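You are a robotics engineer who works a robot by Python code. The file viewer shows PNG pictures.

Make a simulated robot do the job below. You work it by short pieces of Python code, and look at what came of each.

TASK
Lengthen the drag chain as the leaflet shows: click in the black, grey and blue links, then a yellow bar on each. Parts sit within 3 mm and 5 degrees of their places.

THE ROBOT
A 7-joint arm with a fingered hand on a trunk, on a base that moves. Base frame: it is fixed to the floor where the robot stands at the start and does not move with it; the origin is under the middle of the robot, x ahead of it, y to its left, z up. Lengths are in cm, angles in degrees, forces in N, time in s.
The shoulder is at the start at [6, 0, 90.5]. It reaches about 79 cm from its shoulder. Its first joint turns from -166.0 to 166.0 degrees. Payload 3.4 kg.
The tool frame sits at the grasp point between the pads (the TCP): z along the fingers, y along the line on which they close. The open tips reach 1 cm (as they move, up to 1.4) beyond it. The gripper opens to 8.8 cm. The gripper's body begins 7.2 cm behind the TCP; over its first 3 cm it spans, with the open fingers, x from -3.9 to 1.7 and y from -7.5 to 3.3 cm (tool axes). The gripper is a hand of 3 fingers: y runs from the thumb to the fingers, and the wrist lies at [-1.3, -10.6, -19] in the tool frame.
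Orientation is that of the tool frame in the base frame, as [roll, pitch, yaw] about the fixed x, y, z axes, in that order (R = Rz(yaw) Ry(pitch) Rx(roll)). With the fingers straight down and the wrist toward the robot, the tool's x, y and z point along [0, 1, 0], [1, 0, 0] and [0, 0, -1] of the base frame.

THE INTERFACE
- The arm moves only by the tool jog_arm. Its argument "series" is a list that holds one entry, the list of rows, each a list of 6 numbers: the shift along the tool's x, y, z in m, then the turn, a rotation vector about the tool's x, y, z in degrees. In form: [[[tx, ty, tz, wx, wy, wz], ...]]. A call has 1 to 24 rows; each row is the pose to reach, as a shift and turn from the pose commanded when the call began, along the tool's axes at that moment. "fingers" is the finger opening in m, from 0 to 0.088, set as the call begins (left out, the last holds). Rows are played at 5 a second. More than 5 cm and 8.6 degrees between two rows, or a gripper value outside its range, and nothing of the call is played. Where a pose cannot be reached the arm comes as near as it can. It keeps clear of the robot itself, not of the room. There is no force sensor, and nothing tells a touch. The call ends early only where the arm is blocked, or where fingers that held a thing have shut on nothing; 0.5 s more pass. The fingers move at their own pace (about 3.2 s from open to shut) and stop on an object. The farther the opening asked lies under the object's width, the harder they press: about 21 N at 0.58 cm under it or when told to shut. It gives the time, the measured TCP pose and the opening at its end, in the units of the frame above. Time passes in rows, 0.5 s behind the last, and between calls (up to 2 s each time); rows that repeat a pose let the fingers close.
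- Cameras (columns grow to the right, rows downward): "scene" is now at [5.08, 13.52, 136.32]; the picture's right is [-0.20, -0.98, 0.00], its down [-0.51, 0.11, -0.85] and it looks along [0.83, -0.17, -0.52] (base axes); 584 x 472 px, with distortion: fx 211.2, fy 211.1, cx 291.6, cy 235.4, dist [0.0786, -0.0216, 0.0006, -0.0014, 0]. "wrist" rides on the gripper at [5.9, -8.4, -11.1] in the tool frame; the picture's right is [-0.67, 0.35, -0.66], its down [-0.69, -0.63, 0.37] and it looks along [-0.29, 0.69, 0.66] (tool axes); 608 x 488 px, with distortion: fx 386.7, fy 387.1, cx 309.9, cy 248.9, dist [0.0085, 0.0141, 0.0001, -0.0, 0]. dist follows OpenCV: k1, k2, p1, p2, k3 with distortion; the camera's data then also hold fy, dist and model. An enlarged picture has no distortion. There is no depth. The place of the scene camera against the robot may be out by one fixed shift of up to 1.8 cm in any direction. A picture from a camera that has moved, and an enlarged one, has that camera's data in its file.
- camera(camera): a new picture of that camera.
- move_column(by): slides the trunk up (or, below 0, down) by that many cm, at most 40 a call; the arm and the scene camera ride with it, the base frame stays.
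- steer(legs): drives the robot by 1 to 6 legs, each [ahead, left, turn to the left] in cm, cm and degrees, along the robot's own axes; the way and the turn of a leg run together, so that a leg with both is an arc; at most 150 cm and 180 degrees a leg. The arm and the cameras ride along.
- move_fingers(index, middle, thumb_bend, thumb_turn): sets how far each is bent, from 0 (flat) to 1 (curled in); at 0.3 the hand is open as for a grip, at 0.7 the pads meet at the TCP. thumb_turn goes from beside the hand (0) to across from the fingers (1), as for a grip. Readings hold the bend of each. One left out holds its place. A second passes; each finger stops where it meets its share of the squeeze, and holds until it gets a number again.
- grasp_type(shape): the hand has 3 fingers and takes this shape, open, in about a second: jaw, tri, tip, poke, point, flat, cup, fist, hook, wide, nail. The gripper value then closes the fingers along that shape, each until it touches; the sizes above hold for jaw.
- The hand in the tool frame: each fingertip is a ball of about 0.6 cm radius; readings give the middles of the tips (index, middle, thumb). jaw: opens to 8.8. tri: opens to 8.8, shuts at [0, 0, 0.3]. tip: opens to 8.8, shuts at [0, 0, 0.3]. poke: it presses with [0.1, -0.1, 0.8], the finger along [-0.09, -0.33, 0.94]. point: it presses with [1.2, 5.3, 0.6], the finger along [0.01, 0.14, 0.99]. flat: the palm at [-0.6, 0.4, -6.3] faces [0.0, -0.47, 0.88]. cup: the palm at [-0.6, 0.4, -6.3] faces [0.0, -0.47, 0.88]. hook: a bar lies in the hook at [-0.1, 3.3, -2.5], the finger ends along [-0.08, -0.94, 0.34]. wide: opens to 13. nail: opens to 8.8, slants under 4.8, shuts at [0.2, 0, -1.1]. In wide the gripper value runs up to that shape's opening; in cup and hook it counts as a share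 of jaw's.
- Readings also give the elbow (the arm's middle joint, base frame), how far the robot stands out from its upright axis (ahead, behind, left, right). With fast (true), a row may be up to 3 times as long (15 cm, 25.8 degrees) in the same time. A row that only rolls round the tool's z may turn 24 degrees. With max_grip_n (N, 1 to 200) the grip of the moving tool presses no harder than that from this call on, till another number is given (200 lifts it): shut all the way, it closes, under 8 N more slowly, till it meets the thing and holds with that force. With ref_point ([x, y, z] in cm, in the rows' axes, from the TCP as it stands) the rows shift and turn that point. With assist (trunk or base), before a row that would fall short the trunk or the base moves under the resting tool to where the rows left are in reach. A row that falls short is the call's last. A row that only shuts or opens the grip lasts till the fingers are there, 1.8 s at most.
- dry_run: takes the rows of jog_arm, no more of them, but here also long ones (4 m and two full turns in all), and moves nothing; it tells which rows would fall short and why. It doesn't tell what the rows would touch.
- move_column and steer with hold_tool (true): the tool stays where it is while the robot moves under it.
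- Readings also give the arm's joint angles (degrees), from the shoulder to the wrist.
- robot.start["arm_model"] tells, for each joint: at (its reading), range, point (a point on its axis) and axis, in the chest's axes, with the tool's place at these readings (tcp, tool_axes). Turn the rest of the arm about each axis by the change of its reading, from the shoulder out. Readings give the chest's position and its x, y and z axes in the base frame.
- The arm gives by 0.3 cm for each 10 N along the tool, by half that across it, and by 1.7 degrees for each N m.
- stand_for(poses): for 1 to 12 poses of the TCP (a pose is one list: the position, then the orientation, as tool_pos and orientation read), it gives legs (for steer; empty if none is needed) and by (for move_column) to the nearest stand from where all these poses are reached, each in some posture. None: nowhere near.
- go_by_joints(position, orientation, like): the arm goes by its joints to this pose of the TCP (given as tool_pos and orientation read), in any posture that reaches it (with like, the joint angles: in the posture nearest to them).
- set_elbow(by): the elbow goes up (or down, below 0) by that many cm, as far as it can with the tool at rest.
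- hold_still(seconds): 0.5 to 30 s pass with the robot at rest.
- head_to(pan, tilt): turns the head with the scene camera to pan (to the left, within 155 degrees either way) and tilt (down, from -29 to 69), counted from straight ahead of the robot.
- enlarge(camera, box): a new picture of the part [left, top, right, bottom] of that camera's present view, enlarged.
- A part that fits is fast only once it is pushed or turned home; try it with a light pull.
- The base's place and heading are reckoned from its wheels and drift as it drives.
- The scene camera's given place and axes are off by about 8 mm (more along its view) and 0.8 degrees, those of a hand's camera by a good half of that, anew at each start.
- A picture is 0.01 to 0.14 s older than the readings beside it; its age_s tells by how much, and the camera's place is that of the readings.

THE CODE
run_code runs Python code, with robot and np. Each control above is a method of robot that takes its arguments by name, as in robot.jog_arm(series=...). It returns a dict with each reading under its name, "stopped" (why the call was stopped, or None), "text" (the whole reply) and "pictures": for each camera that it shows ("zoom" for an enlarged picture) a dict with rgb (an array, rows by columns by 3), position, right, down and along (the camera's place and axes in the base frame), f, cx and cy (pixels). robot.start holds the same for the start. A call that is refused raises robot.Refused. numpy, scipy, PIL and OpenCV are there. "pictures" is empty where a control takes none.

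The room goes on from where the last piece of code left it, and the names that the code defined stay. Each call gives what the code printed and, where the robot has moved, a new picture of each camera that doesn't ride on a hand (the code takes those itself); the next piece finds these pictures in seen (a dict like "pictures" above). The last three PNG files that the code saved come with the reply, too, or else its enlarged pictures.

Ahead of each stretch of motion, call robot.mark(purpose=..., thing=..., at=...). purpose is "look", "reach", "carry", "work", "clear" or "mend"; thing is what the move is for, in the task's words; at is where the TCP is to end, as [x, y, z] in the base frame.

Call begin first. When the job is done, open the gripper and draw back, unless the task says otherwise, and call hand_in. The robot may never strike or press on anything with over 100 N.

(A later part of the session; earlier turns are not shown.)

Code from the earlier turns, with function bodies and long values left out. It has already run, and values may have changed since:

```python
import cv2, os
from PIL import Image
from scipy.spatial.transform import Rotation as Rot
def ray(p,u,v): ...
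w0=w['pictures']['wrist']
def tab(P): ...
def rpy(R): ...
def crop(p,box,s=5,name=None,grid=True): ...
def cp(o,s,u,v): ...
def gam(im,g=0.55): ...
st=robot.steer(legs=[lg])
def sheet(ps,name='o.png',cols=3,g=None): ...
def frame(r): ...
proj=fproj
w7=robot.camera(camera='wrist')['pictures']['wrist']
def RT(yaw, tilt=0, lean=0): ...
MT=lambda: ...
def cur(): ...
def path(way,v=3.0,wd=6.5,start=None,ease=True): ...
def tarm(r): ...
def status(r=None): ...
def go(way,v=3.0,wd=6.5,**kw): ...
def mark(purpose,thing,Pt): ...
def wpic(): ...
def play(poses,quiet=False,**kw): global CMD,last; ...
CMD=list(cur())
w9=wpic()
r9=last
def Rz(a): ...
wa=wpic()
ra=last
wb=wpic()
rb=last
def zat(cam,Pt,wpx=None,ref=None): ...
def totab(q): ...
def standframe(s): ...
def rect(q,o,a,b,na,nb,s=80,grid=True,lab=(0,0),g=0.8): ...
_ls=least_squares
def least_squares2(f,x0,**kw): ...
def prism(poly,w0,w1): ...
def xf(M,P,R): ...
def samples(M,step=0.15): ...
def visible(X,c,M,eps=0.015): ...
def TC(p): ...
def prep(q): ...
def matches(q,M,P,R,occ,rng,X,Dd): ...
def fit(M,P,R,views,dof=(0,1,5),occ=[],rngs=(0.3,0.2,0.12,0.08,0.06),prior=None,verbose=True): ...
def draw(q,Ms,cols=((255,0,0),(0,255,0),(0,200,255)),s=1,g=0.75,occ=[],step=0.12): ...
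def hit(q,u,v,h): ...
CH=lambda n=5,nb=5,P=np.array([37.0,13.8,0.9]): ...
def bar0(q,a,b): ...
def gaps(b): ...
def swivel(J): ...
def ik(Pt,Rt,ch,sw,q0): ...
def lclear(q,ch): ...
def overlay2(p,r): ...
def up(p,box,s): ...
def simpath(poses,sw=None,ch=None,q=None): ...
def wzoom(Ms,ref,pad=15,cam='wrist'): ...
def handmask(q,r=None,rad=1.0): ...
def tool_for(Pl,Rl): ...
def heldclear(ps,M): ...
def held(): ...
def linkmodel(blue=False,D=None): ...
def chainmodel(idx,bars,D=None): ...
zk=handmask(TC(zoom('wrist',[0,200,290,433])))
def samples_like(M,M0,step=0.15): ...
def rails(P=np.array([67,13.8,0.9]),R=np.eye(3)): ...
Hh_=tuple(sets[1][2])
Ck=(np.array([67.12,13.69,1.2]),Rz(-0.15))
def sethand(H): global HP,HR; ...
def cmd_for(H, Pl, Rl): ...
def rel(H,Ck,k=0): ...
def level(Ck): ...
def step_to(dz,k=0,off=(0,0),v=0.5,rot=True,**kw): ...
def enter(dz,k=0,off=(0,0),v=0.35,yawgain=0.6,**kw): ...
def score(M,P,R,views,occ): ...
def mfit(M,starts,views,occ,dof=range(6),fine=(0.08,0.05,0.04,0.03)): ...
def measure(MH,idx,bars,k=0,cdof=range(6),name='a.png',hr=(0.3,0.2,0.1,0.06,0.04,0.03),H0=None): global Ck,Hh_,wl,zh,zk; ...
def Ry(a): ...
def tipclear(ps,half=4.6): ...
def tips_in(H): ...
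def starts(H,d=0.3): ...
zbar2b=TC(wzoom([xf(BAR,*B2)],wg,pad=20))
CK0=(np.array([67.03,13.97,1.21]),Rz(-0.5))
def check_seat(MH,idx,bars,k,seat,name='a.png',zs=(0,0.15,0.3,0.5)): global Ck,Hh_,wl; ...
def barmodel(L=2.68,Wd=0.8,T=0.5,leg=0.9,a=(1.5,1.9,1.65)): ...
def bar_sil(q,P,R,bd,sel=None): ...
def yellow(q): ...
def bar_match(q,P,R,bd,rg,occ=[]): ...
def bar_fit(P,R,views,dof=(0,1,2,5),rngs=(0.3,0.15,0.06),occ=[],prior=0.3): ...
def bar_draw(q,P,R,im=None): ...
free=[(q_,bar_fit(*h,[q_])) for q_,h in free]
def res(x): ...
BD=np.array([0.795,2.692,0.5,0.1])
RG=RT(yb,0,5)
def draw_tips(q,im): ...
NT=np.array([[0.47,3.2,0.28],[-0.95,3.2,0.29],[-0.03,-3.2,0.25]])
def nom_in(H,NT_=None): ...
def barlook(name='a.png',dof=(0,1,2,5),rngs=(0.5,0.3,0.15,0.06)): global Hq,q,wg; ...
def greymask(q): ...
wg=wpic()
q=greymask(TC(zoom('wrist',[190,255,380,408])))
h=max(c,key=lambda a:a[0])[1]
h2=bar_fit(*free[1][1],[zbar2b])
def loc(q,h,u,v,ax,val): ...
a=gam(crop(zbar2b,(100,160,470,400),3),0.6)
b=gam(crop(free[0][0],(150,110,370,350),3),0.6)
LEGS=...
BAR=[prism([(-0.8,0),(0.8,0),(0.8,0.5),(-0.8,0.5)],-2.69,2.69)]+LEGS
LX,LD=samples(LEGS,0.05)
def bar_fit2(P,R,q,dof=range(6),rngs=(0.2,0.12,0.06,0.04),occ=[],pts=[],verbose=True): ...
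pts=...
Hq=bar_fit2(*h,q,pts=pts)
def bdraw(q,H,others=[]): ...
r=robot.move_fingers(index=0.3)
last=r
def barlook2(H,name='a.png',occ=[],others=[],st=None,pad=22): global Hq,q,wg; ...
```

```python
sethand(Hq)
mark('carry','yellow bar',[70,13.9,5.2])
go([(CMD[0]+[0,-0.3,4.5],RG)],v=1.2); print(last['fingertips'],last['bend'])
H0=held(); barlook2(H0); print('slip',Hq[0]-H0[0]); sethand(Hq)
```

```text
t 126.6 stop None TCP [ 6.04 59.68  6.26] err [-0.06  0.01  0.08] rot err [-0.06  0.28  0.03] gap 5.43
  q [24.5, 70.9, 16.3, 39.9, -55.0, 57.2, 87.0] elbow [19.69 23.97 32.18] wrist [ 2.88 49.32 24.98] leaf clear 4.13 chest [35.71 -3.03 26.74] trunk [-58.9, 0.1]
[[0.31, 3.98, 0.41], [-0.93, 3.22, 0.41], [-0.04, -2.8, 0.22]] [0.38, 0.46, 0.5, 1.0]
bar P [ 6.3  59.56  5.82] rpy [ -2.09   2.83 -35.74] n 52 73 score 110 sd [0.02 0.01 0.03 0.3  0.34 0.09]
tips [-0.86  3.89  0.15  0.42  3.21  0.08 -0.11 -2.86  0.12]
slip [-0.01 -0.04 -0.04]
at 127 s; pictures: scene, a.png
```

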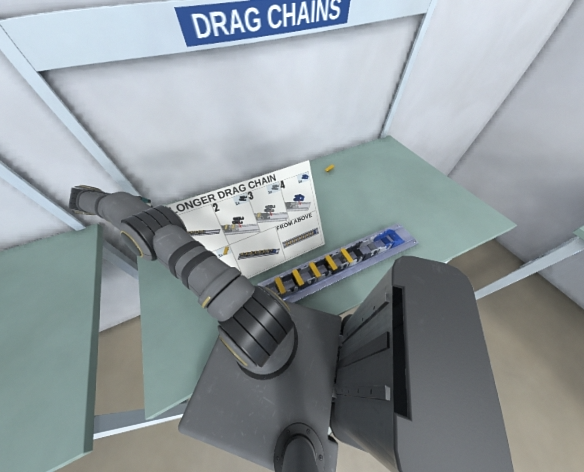

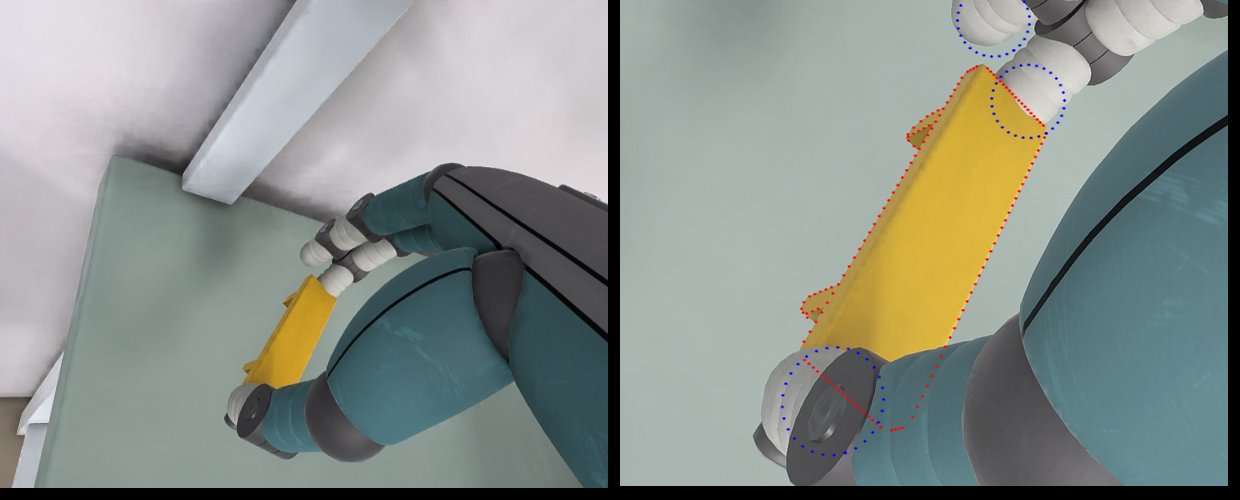

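```python
def seat(k,c=None,dz=0): c=c or CK0; return c[0]+c[1]@[6*k+3,0,3.57]+[0,0,dz],c[1]
Pi,Ri=tool_for(*seat(0,dz=2.8)); Pi=Pi+[0.15,0.2,0]; print(Pi,rpy(Ri))
way=[(np.array([7.5,57,21.]),RG),(np.array([22,51,34.]),RT(-25,0,4)),(np.array([52,37,35.]),RT(-10,1,3)),(np.array([68,19,22.]),Ri),(Pi+[0,0,4],Ri),(Pi,Ri)]
ps=path(way,v=3.9,wd=7); print(len(ps)); heldclear(ps,BAR); tipclear(ps); simpath(ps[:12])
play(ps); print(swivel(tarm(last)))
def barmeasure(k,idx,bars,H0=None,name='a.png',st=None):
    global Ck,Hh_,zk
    H0=H0 or held(); wl=wpic(); MC=chainmodel(idx,bars); full=handmask(TC(wl)); zk=handmask(TC(wzoom([xf(chainmodel([5+k],[]),*CK0)],wl)))
    Ck=mfit(MC,starts(CK0,0.2)[:9:2],[zk,full],xf(BAR,*H0)+rails(*CK0))
    Hh_=barlook2(H0,occ=xf(MC,*Ck),st=st); sethand(Hh_); S=seat(k,Ck); d=S[1].T@(Hh_[0]-S[0]); a=rpy(S[1].T@Hh_[1]); print('REL',d,a)
    sheet([gam(wl['rgb'],.75),bdraw(q,Hh_,[xf(MC,*Ck)]),draw(zk,[xf(BAR,*Hh_),xf(MC,*Ck)],step=.2,occ=rails(*Ck))],name); return d,a
barmeasure(0,[4,5,6],[4])
```

```text
[69.88 14.07  8.01] [ 178.28   -2.25 -177.04]
31
held part to leaflet 6.3
tips to leaflet 5.0
min leaf clearance 4.91, max ik err 0.00 end q [102.  13.  71.  89. -37.  57.  49.]
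t 134.9 stop None TCP [69.58 14.2   8.2 ] err [-0.3   0.12  0.2 ] rot err [-0.13  0.14 -0.01] gap 5.43
  q [117.1, 34.7, -22.1, 103.4, 59.6, 64.3, -126.8] elbow [47.94  5.99 46.45] wrist [72.14  3.11 26.88] leaf clear 11.81 chest [35.8  -3.3  26.81] trunk [-58.9, 0.1]
12.348754608992708
fit P [67.08 13.9   1.14] rpy [ 0.02  0.19 -0.5 ] n [819, 1012] rms 0.61
bar P [70.02 14.31  7.76] rpy [ 0.45 -0.51 -0.21] n 44 33 score 73 sd [0.01 0.03 0.03 0.69 0.48 0.29]
tips [-0.98  3.85  0.13  0.3   3.16  0.05 -0.26 -2.9   0.17]
REL [-0.08  0.44  3.06] [ 0.43 -0.7   0.29]
at 135 s; pictures: scene, a.png
```

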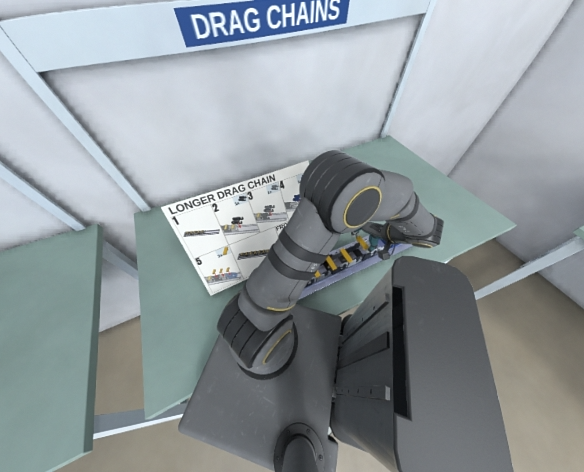

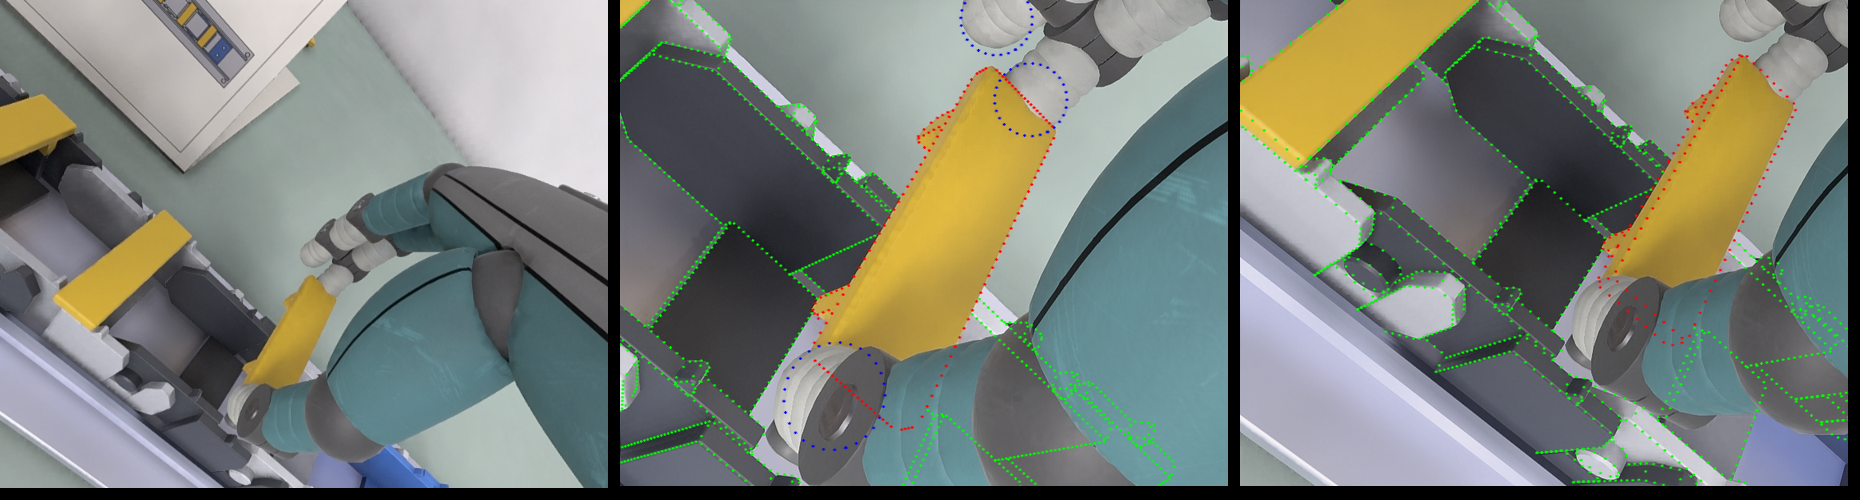

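```python
def barstep(k,dz,v=0.5,off=(0,0),rot=0,**kw):
    S=seat(k,Ck,dz); Q=Rot.from_rotvec(rot*Rot.from_matrix(S[1]@Hh_[1].T).as_rotvec()).as_matrix()
    t=cmd_for(Hh_,S[0]+S[1]@[off[0],off[1],0],Q@Hh_[1]); print('move',t[0]-CMD[0])
    mid=np.r_[t[0][:2],CMD[0][2]+0.35*(t[0][2]-CMD[0][2])]; return go([(mid,t[1]),t],v=v,**kw)
barstep(0,1.05)
d,a=barmeasure(0,[4,5,6],[4],st=[(0,0,0),(.1,.1,0),(-.1,-.1,0)])
```

```text
move [ 0.07 -0.44 -2.01]
t 136.9 stop None TCP [69.85 13.51  6.03] err [-0.09 -0.12  0.03] rot err [-0.13  0.14 -0.01] gap 5.43
  q [118.7, 38.2, -21.4, 102.6, 61.2, 63.5, -129.8] elbow [49.17  5.96 45.33] wrist [72.4   2.44 24.72] leaf clear 11.57 chest [35.8  -3.3  26.81] trunk [-58.9, 0.1]
fit P [67.05 13.74  1.15] rpy [-0.04  0.19 -0.38] n [701, 895] rms 0.64
bar P [70.25 13.51  5.7 ] rpy [-0.58 -0.29 -0.54] n 41 41 score 74 sd [0.02 0.03 0.04 0.51 0.48 0.18]
tips [-0.97  3.96  0.1   0.32  3.28  0.01 -0.2  -2.79  0.01]
REL [ 0.18 -0.22  0.99] [-0.54 -0.48 -0.16]
at 137 s; pictures: scene, a.png
```

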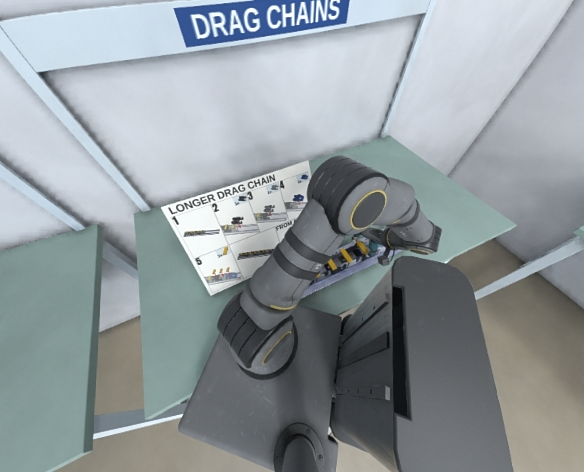

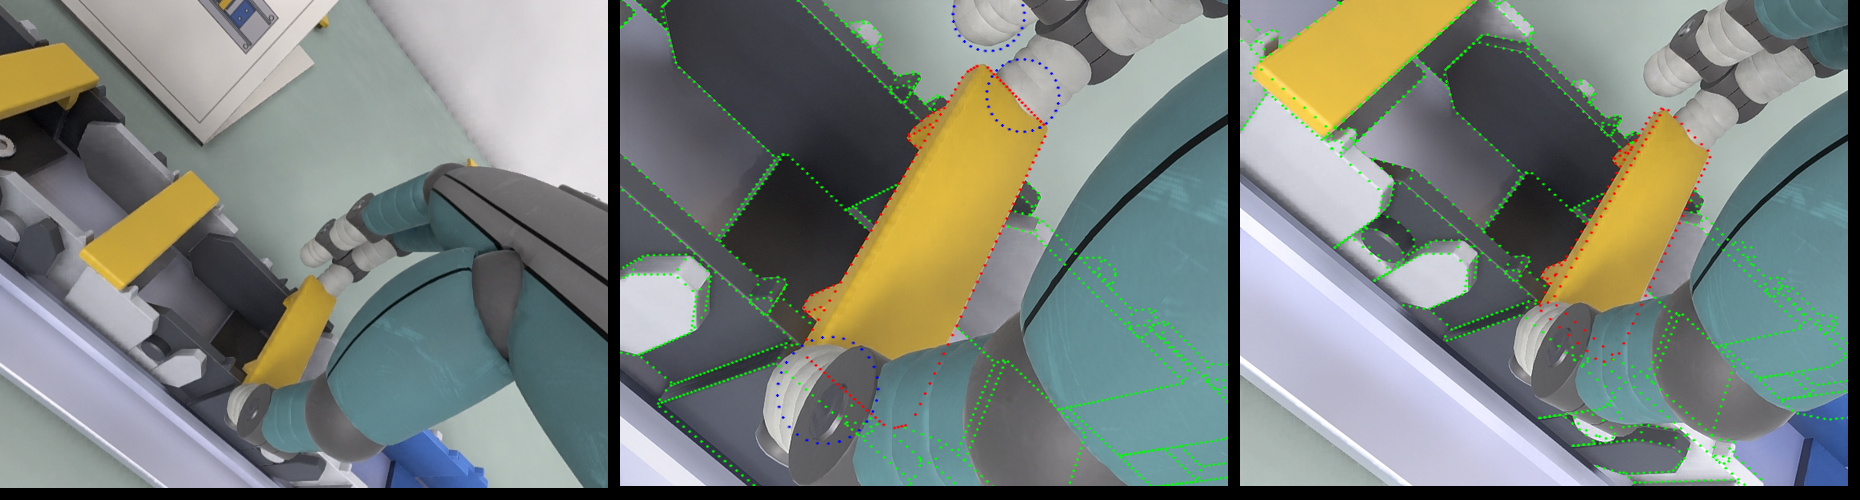

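```python
mark('work','yellow bar',CMD[0]+[-0.2,0.13,-1])
P0=CMD[0].copy()
play([(P0+[-0.19,0.13,-0.05],CMD[1]),(P0+[-0.19,0.13,-0.25],CMD[1]),(P0+[-0.19,0.13,-0.5],CMD[1])])
d,a=barmeasure(0,[4,5,6],[4],st=[(0,0,0),(.1,.1,0),(-.1,-.1,0)])
```

```text
t 137.8 stop None TCP [69.67 13.67  5.48] err [-0.08 -0.09 -0.02] rot err [-0.03  0.15 -0.01] gap 5.4
  q [118.8, 38.9, -21.0, 102.9, 61.8, 62.8, -130.6] elbow [49.38  6.05 45.1 ] wrist [72.24  2.57 24.07] leaf clear 11.13 chest [35.8  -3.28 26.81] trunk [-58.9, 0.1]
fit P [67.06 13.82  1.14] rpy [-0.07  0.16 -0.27] n [673, 864] rms 0.64
bar P [70.1  13.6   5.01] rpy [ 4.4  -0.12  1.52] n 38 38 score 69 sd [0.02 0.03 0.04 0.97 0.54 0.4 ]
tips [-0.86  4.07 -0.11  0.41  3.42 -0.16 -0.34 -2.69  0.38]
REL [ 0.04 -0.21  0.3 ] [ 4.46 -0.28  1.79]
at 138 s; pictures: scene, a.png
```

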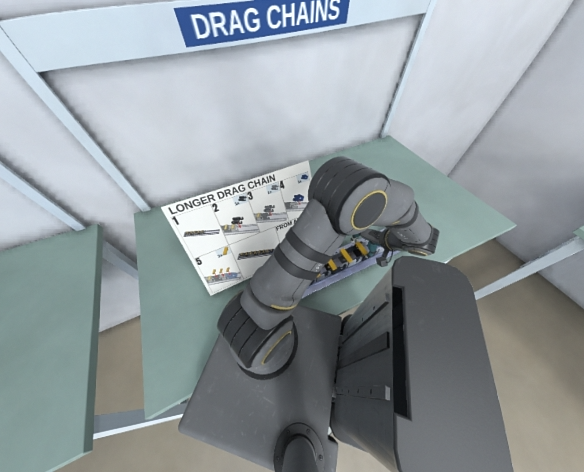

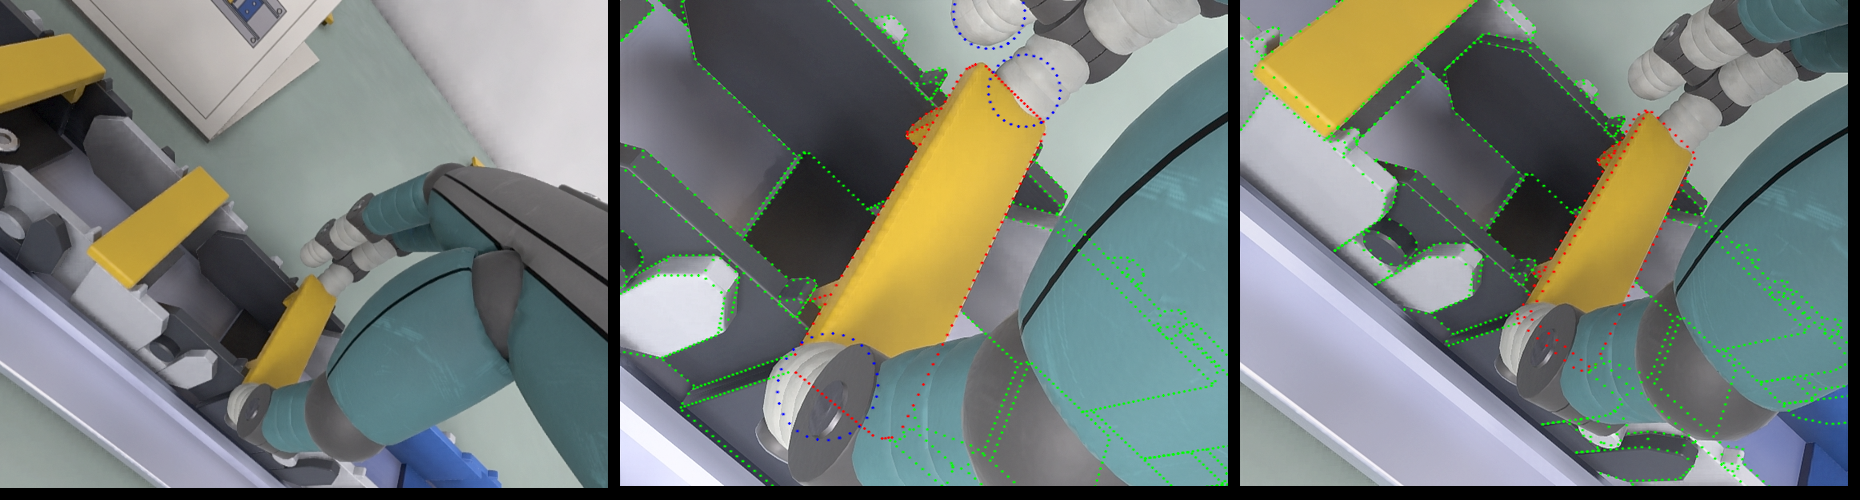

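```python
go([(CMD[0]+[-0.02,0,-0.75],CMD[1])],v=0.22); print(last['fingertips'])
S=seat(0,Ck,0.05)
d,a=barmeasure(0,[4,5,6],[4],H0=S,st=[(0,0,0),(.1,.1,0),(-.1,-.1,0)])
```

```text
t 139.1 stop None TCP [69.79 13.66  5.13] err [ 0.06 -0.11  0.38] rot err [-0.02  0.05  0.09] gap 5.35
  q [119.1, 39.7, -20.8, 102.6, 62.2, 62.6, -131.2] elbow [49.51  6.08 44.96] wrist [72.19  2.53 23.76] leaf clear 11.01 chest [35.67 -3.25 26.93] trunk [-58.9, 0.1]
[[0.31, 3.98, 0.41], [-0.79, 3.34, 0.4], [-0.11, -2.85, 0.19]]
fit P [67.   13.93  1.31] rpy [ 0.03  0.16 -0.34] n [660, 873] rms 0.65
bar P [69.97 13.83  4.99] rpy [-1.17  0.35 -0.85] n 42 43 score 77 sd [0.01 0.03 0.03 0.38 0.5  0.14]
tips [-0.76  3.79 -0.06  0.38  3.22 -0.11  0.12 -3.   -0.19]
REL [-0.04 -0.08  0.12] [-1.2   0.19 -0.51]
at 139 s; pictures: scene, a.png
```

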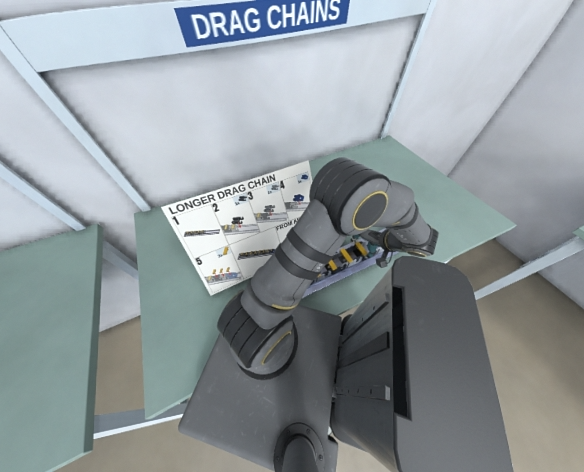

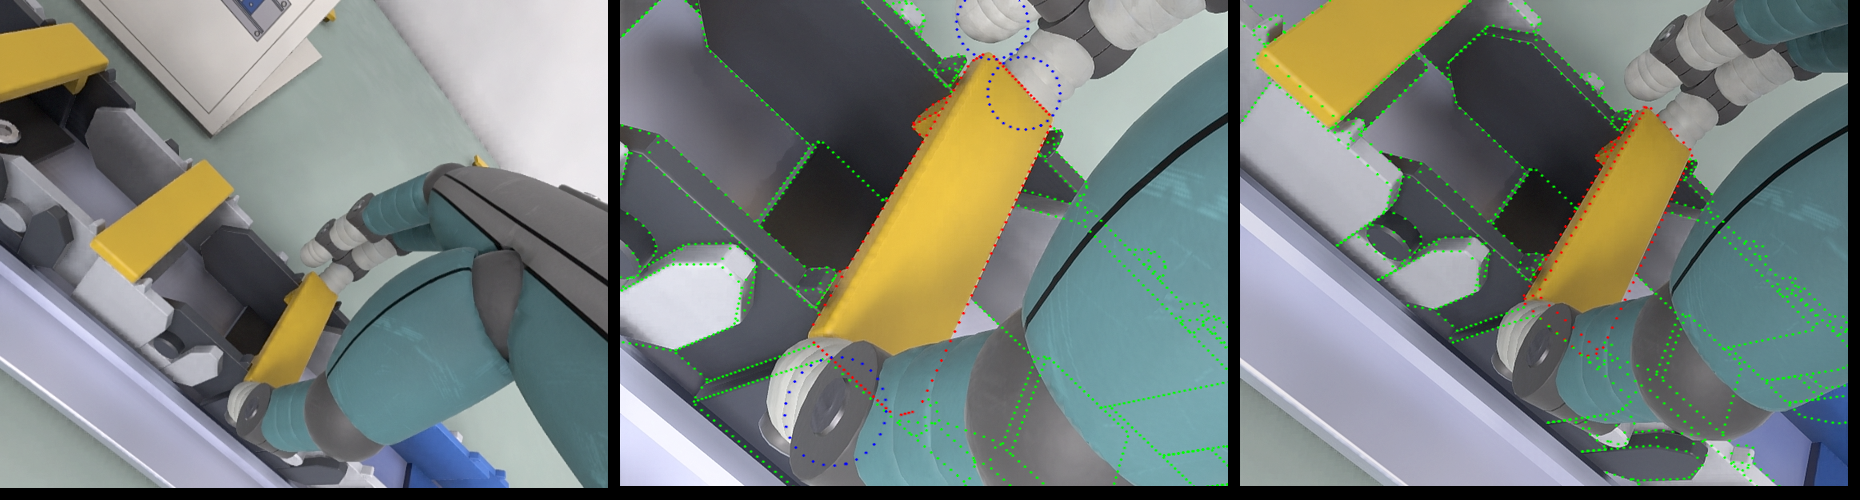

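```python
P0=CMD[0]+[0,0,0.4]
play([(P0,CMD[1])]*3,fingers=0.068,quiet=True); print(last['finger_gap'],last['fingertips'])
assert last['fingertips'][2][1]<-3.3
go([(P0+[0,0,1.9],CMD[1])],v=0.7)
d,a=barmeasure(0,[4,5,6],[4],H0=seat(0,Ck,0.0),st=[(0,0,0),(.15,.15,0),(-.15,-.15,0)])
def endzoom(k,cam='wrist',side=-1,wpx=110):
    S=seat(k,Ck); return zat(cam,S[0]+S[1]@[0,side*2.6,0],wpx)
sheet([endzoom(-1),endzoom(0),endzoom(0,side=1)],'b.png',g=0.6)
```

```text
6.85 [[0.46, 4.55, 0.29], [-0.93, 4.13, 0.4], [0.05, -3.9, 0.19]]
t 141.7 stop None TCP [69.61 13.52  7.05] err [-0.12 -0.24  0.  ] rot err [-0.03  0.15 -0.01] gap 6.67
  q [118.2, 36.6, -21.8, 103.2, 60.4, 63.9, -128.8] elbow [48.63  6.01 45.92] wrist [72.22  2.61 25.7 ] leaf clear 11.73 chest [35.8  -3.2  26.88] trunk [-58.9, 0.1]
fit P [67.09 13.88  1.19] rpy [-0.03  0.24 -0.43] n [680, 883] rms 0.60
bar P [70.07 13.77  4.88] rpy [-0.7  -0.02 -0.73] n 82 43 score 113 sd [0.01 0.02 0.03 0.3  0.37 0.15]
tips [-1.19  3.61  2.13  0.34  3.82  1.95 -0.11 -4.39  1.82]
REL [-0.04 -0.09  0.13] [-0.67 -0.26 -0.29]
at 142 s; pictures: scene, a.png, b.png
```

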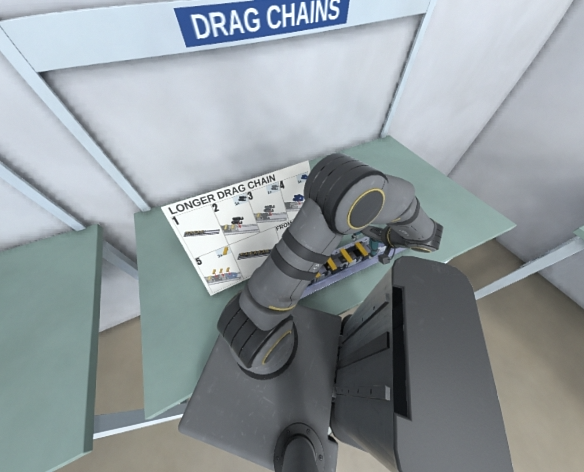

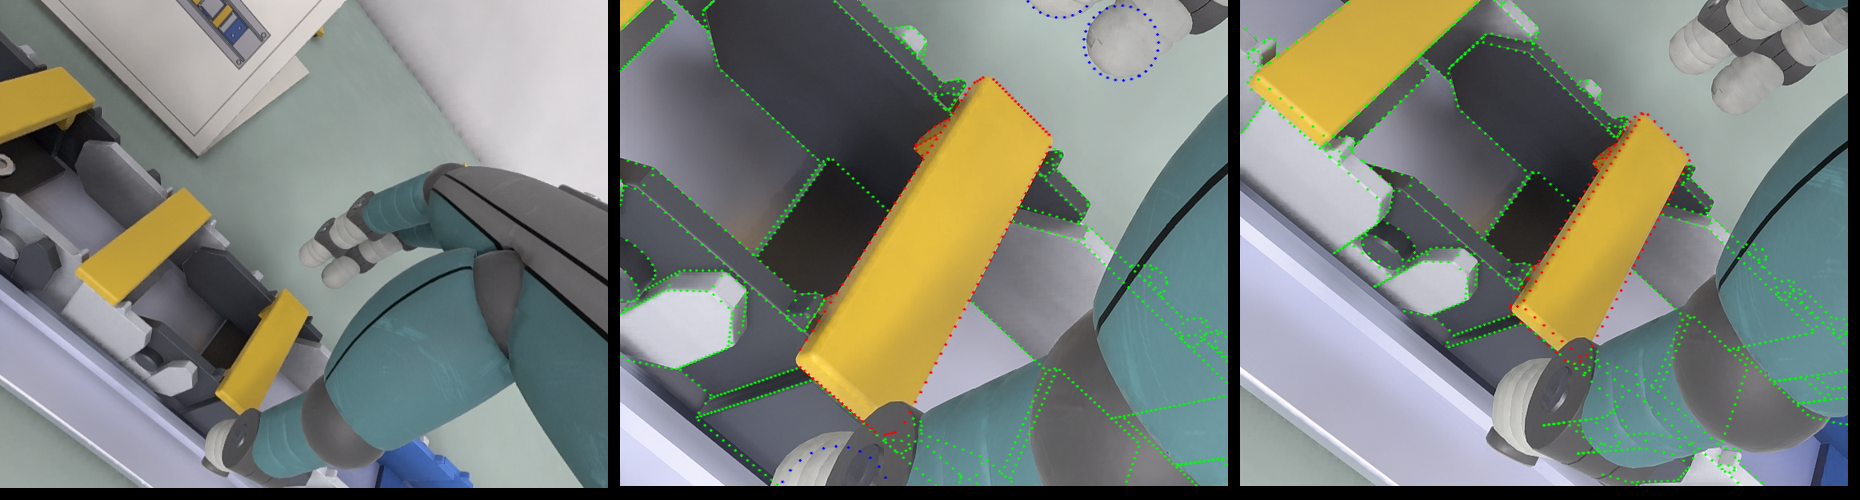

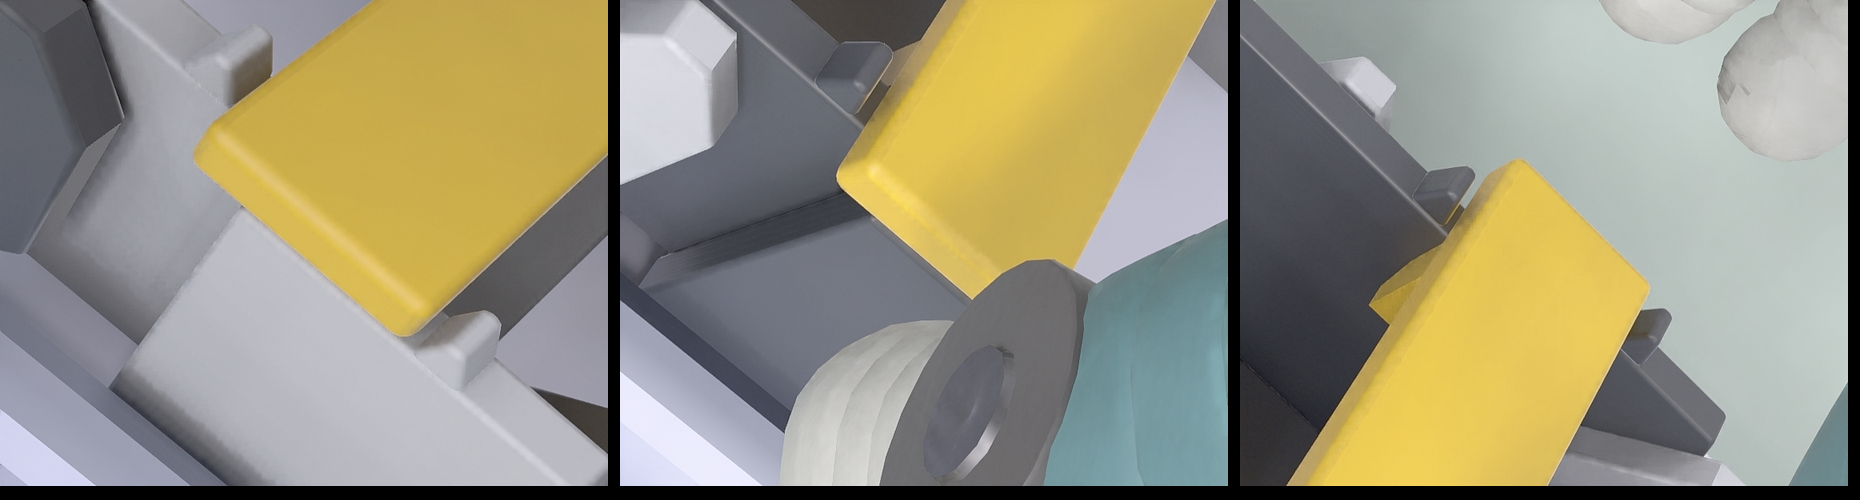

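```python
n_=nom_in(seat(0,Ck)); print(n_)
dv=np.array([-n_[1:,0].mean(),-n_[1:,1].mean(),0.42-n_[1:,2].mean()]); print(dv)
go([(CMD[0]+dv,CMD[1])],v=0.6)
d,a=barmeasure(0,[4,5,6],[4],H0=seat(0,Ck,0.0),st=[(0,0,0)]); n_=nom_in(seat(0,Ck)); print(n_)
assert 0.28<n_[1:,2].mean()<0.53
r=robot.move_fingers(middle=0.7,thumb_bend=0.7); last=r; status(); print(r['bend'],r['fingertips'])
```

```text
[[-1.17  2.84  2.14]
 [ 0.25  2.92  2.07]
 [-0.3  -3.52  1.96]]
[ 0.03  0.3  -1.6 ]
t 142.9 stop None TCP [69.88 13.92  5.62] err [ 0.13 -0.14  0.17] rot err [-0.13  0.14 -0.01] gap 6.67
  q [118.5, 38.9, -20.9, 102.5, 61.8, 62.7, -130.1] elbow [49.36  6.24 45.17] wrist [72.39  2.98 24.28] leaf clear 11.05 chest [35.81 -3.19 26.88] trunk [-58.9, 0.1]
fit P [66.87 13.97  1.2 ] rpy [ 0.11  0.21 -0.36] n [622, 855] rms 0.59
bar P [69.84 13.86  4.87] rpy [-0.58 -0.   -0.73] n 81 42 score 110 sd [0.01 0.02 0.03 0.25 0.36 0.15]
tips [-0.7   3.95  0.69  0.84  4.16  0.51  0.39 -4.06  0.41]
REL [-0.04 -0.08  0.12] [-0.69 -0.21 -0.38]
[[-0.66  3.16  0.69]
 [ 0.76  3.24  0.62]
 [ 0.2  -3.2   0.54]]
Traceback (most recent call last):
  File "code106", line 6, in <module>
    assert 0.28<n_[1:,2].mean()<0.53
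           ^^^^^^^^^^^^^^^^^^^^^^^^^
AssertionError
at 143 s; pictures: scene, a.png
```

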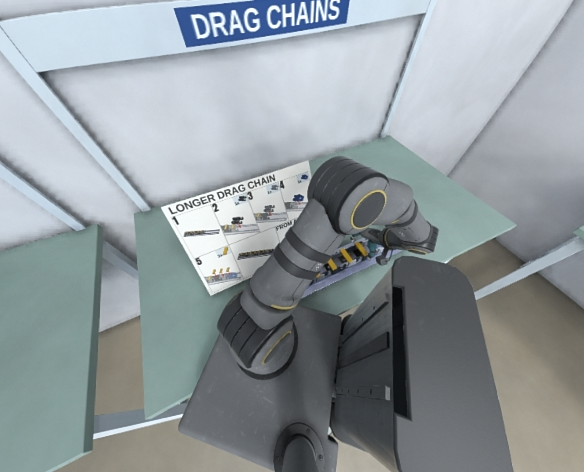

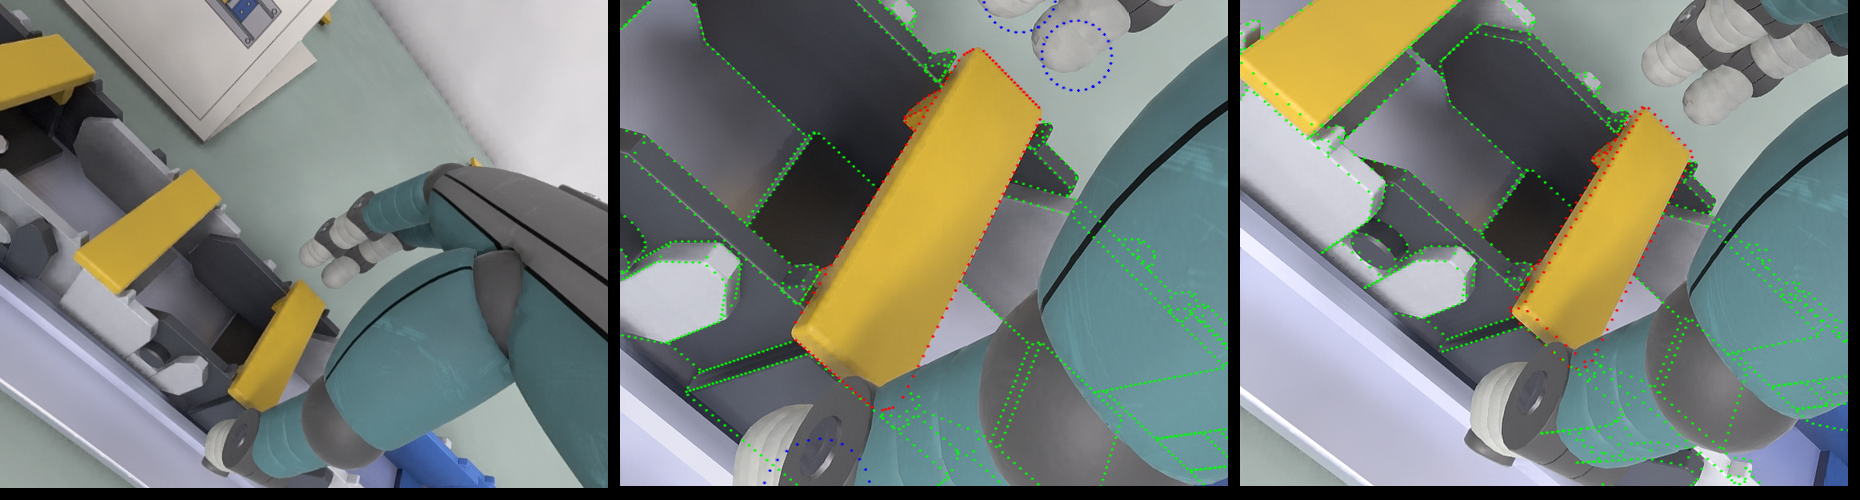

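```python
CAMP=np.array([5.9,-8.4,-11.1])
_U,_,_Vt=np.linalg.svd(sum(frame(r_)[1].T@np.stack([p_['right'],p_['down'],p_['along']],1) for p_,r_ in [(w0,robot.start),(w7,st),(w9,r9),(wa,ra),(wb,rb),(wg,last)])); CAMR=_U@_Vt
def pic_tool(p):
    R=np.stack([p['right'],p['down'],p['along']],1)@CAMR.T; return tab(p['position']-R@CAMP),MT().T@R
def nom_in(H,NT_=None): P_,R_=pic_tool(wg); return np.array([H[1].T@(P_+R_@t-H[0]) for t in (NT if NT_ is None else NT_)])
def tips_in(H): return nom_in(H,np.array(last['fingertips']))
def draw_tips(q,im):
    P_,R_=pic_tool(wg)
    for t in last['fingertips']:
        X=P_+R_@np.array(t); d=X-q['position']; d/=np.linalg.norm(d); a=np.cross(d,[0,0,1.]); a/=np.linalg.norm(a); b=np.cross(d,a)
        for u in proj(q,np.array([X+0.6*(a*np.cos(s)+b*np.sin(s)) for s in np.linspace(0,6.28,30)])): cv2.circle(im,tuple((u*16).astype(int)),12,(0,0,255),-1,cv2.LINE_AA,4)
    return im
n_=nom_in(seat(0,Ck)); print(n_,pic_tool(wg)[0]-cur()[0])
Image.fromarray(draw_tips(TC(wg),wg['rgb'].copy())).save('a.png')
assert 0.28<n_[1:,2].mean()<0.5 and n_[1,0]<0.65
r=robot.move_fingers(middle=0.7,thumb_bend=0.7); last=r; status(); print(r['bend'],r['fingertips'])
```

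```text
[[-0.94  3.19  0.66]
 [ 0.47  3.28  0.59]
 [-0.08 -3.17  0.5 ]] [-0.28  0.04 -0.03]
Traceback (most recent call last):
  File "code107", line 16, in <module>
    assert 0.28<n_[1:,2].mean()<0.5 and n_[1,0]<0.65
           ^^^^^^^^^^^^^^^^^^^^^^^^^^^^^^^^^^^^^^^^^
AssertionError
at 143 s; pictures: a.png
```

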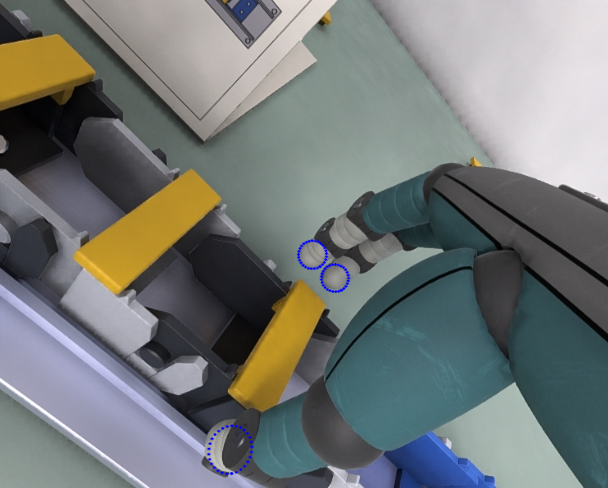

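```python
play([(CMD[0]+[-0.1,0,-0.16],CMD[1])],quiet=True)
r=robot.move_fingers(middle=0.7,thumb_bend=0.7); last=r; status(); print(r['bend'],r['fingertips'])
d,a=barmeasure(0,[4,5,6],[4],H0=seat(0,Ck,0.0),st=[(0,0,0)]); print(tips_in(seat(0,Ck)))
```

```text
t 145.0 stop None TCP [69.72 13.75  5.49] err [ 0.07 -0.32  0.2 ] rot err [-0.12  0.04  0.09] gap 5.4
  q [118.6, 38.9, -20.9, 103.0, 61.9, 62.5, -130.5] elbow [49.32  6.11 45.17] wrist [72.16  2.77 24.09] leaf clear 10.96 chest [35.76 -3.27 26.87] trunk [-58.9, 0.1]
[0.39, 0.44, 0.4, 0.99] [[0.48, 3.92, 0.23], [-1.14, 3.23, 0.66], [0.1, -2.85, 0.4]]
fit P [67.03 13.87  1.25] rpy [-0.    0.09 -0.36] n [642, 874] rms 0.65
bar P [69.95 13.79  5.  ] rpy [-3.67  0.06 -2.26] n 43 41 score 68 sd [0.02 0.03 0.04 0.69 0.55 0.26]
tips [-1.17  3.69  0.61  0.49  3.2   0.06 -0.19 -2.97 -0.19]
REL [-0.08 -0.06  0.18] [-3.67 -0.03 -1.9 ]
[[-1.12  3.7   0.55]
 [ 0.52  3.12  0.04]
 [-0.37 -3.03  0.18]]
at 145 s; pictures: scene, a.png
```

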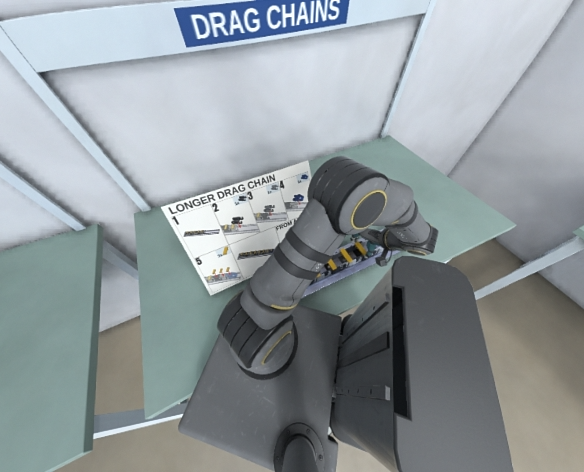

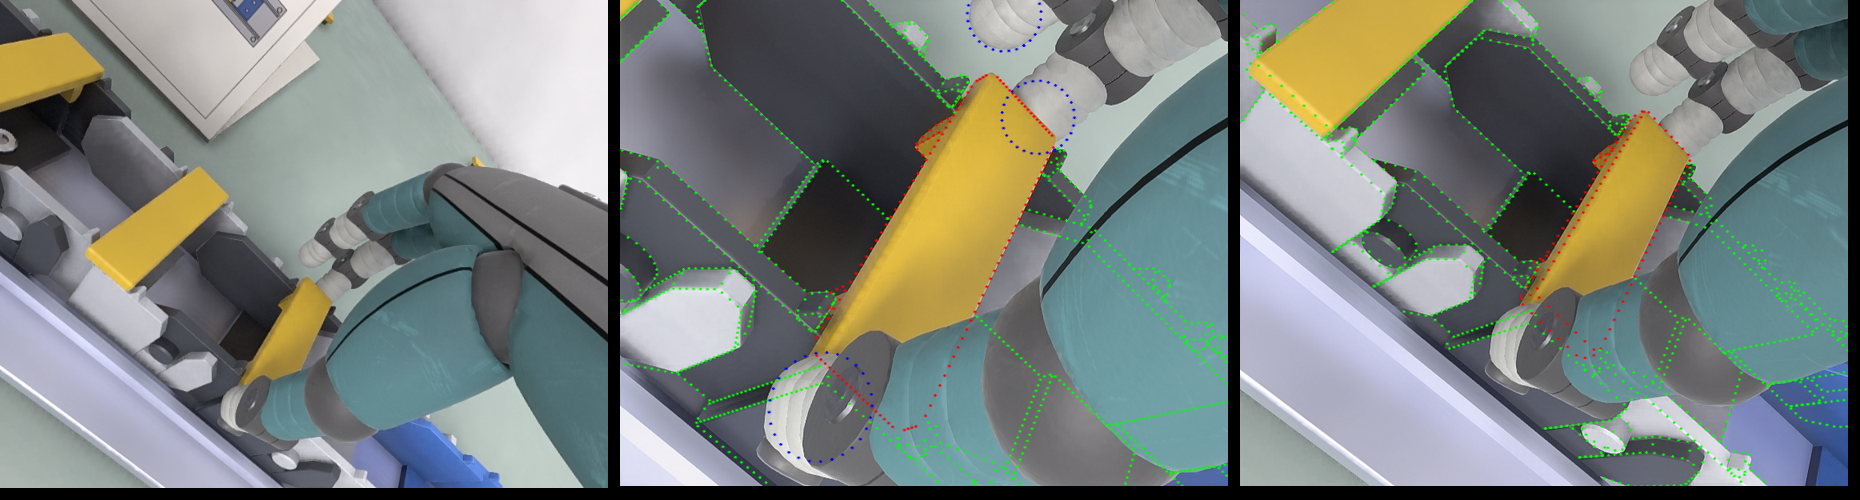

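```python
go([(CMD[0]+[0,0,0.6],CMD[1])],v=0.25); print(last['fingertips'])
d,a=barmeasure(0,[4,5,6],[4],H0=seat(0,Ck,0.0),st=[(0,0,0),(.2,.2,0)]); print(tips_in(seat(0,Ck)))
sheet([draw(TC(p_),[xf(BAR,*seat(0,Ck)),xf(chainmodel([5],[]),*Ck)],g=0.6) for p_ in (endzoom(0),endzoom(0,side=1))],'b.png')
```

```text
t 146.3 stop None TCP [69.4  13.81  5.85] err [-0.26 -0.26 -0.04] rot err [-0.23  0.14  0.1 ] gap 5.38
  q [118.3, 38.1, -21.1, 103.3, 61.4, 62.7, -130.0] elbow [49.09  6.13 45.43] wrist [72.11  2.86 24.54] leaf clear 11.02 chest [35.79 -3.26 26.87] trunk [-58.9, 0.1]
[[0.48, 3.92, 0.23], [-1.11, 3.3, 0.8], [0.1, -2.85, 0.4]]
fit P [66.97 13.92  1.21] rpy [-0.07  0.17 -0.29] n [655, 871] rms 0.62
bar P [69.94 13.88  5.13] rpy [-3.38 -6.09 -0.97] n 38 41 score 74 sd [0.02 0.03 0.04 0.61 0.44 0.17]
tips [-1.15  3.7   0.95  0.37  3.25  0.11 -0.35 -2.99  0.11]
REL [-0.04 -0.03  0.37] [-3.31 -6.26 -0.69]
[[-1.22  3.73  0.97]
 [ 0.38  3.22  0.33]
 [-0.45 -3.    0.61]]
at 146 s; pictures: scene, a.png, b.png
```

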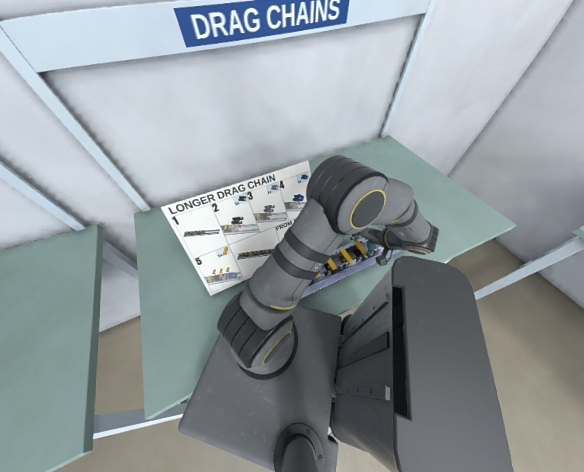

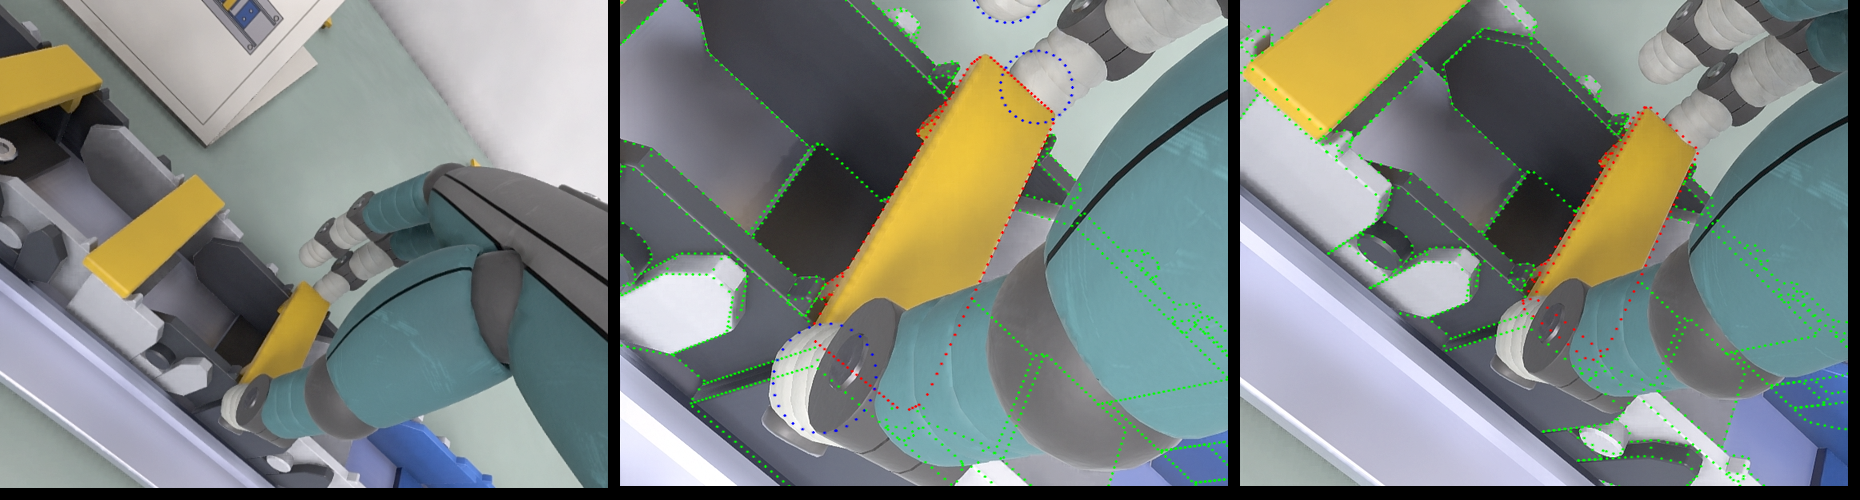

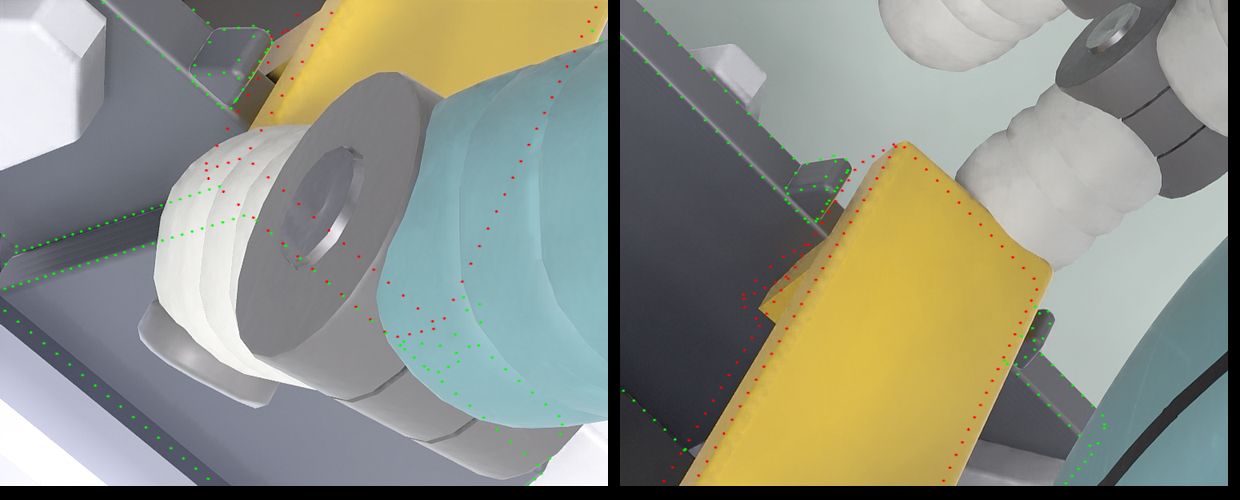

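```python
mark('work','yellow bar',CMD[0]+[0,0,0.9])
go([(CMD[0]+[0,0,0.9],CMD[1])],v=0.35); print(last['fingertips'])
d,a=barmeasure(0,[4,5,6],[4])
```

```text
t 147.9 stop None TCP [69.53 13.82  6.93] err [-0.13 -0.25  0.14] rot err [-0.03  0.15 -0.01] gap 5.16
  q [118.0, 36.7, -21.6, 103.3, 60.6, 63.6, -128.8] elbow [48.66  6.08 45.85] wrist [72.19  2.85 25.53] leaf clear 11.47 chest [35.82 -3.21 26.84] trunk [-58.9, 0.1]
[[0.48, 3.92, 0.23], [-1.09, 3.45, 0.84], [0.12, -2.73, 0.57]]
fit P [67.21 13.81  1.15] rpy [-0.03  0.18 -0.44] n [729, 926] rms 0.65
bar P [70.16 14.06  6.12] rpy [-2.52 -2.46 -1.99] n 38 37 score 71 sd [0.02 0.03 0.04 0.58 0.44 0.18]
tips [-1.19  3.47  0.81  0.36  3.19  0.04 -0.3  -3.08 -0.06]
REL [-0.07  0.27  1.41] [-2.49 -2.63 -1.55]
at 148 s; pictures: scene, a.png
```

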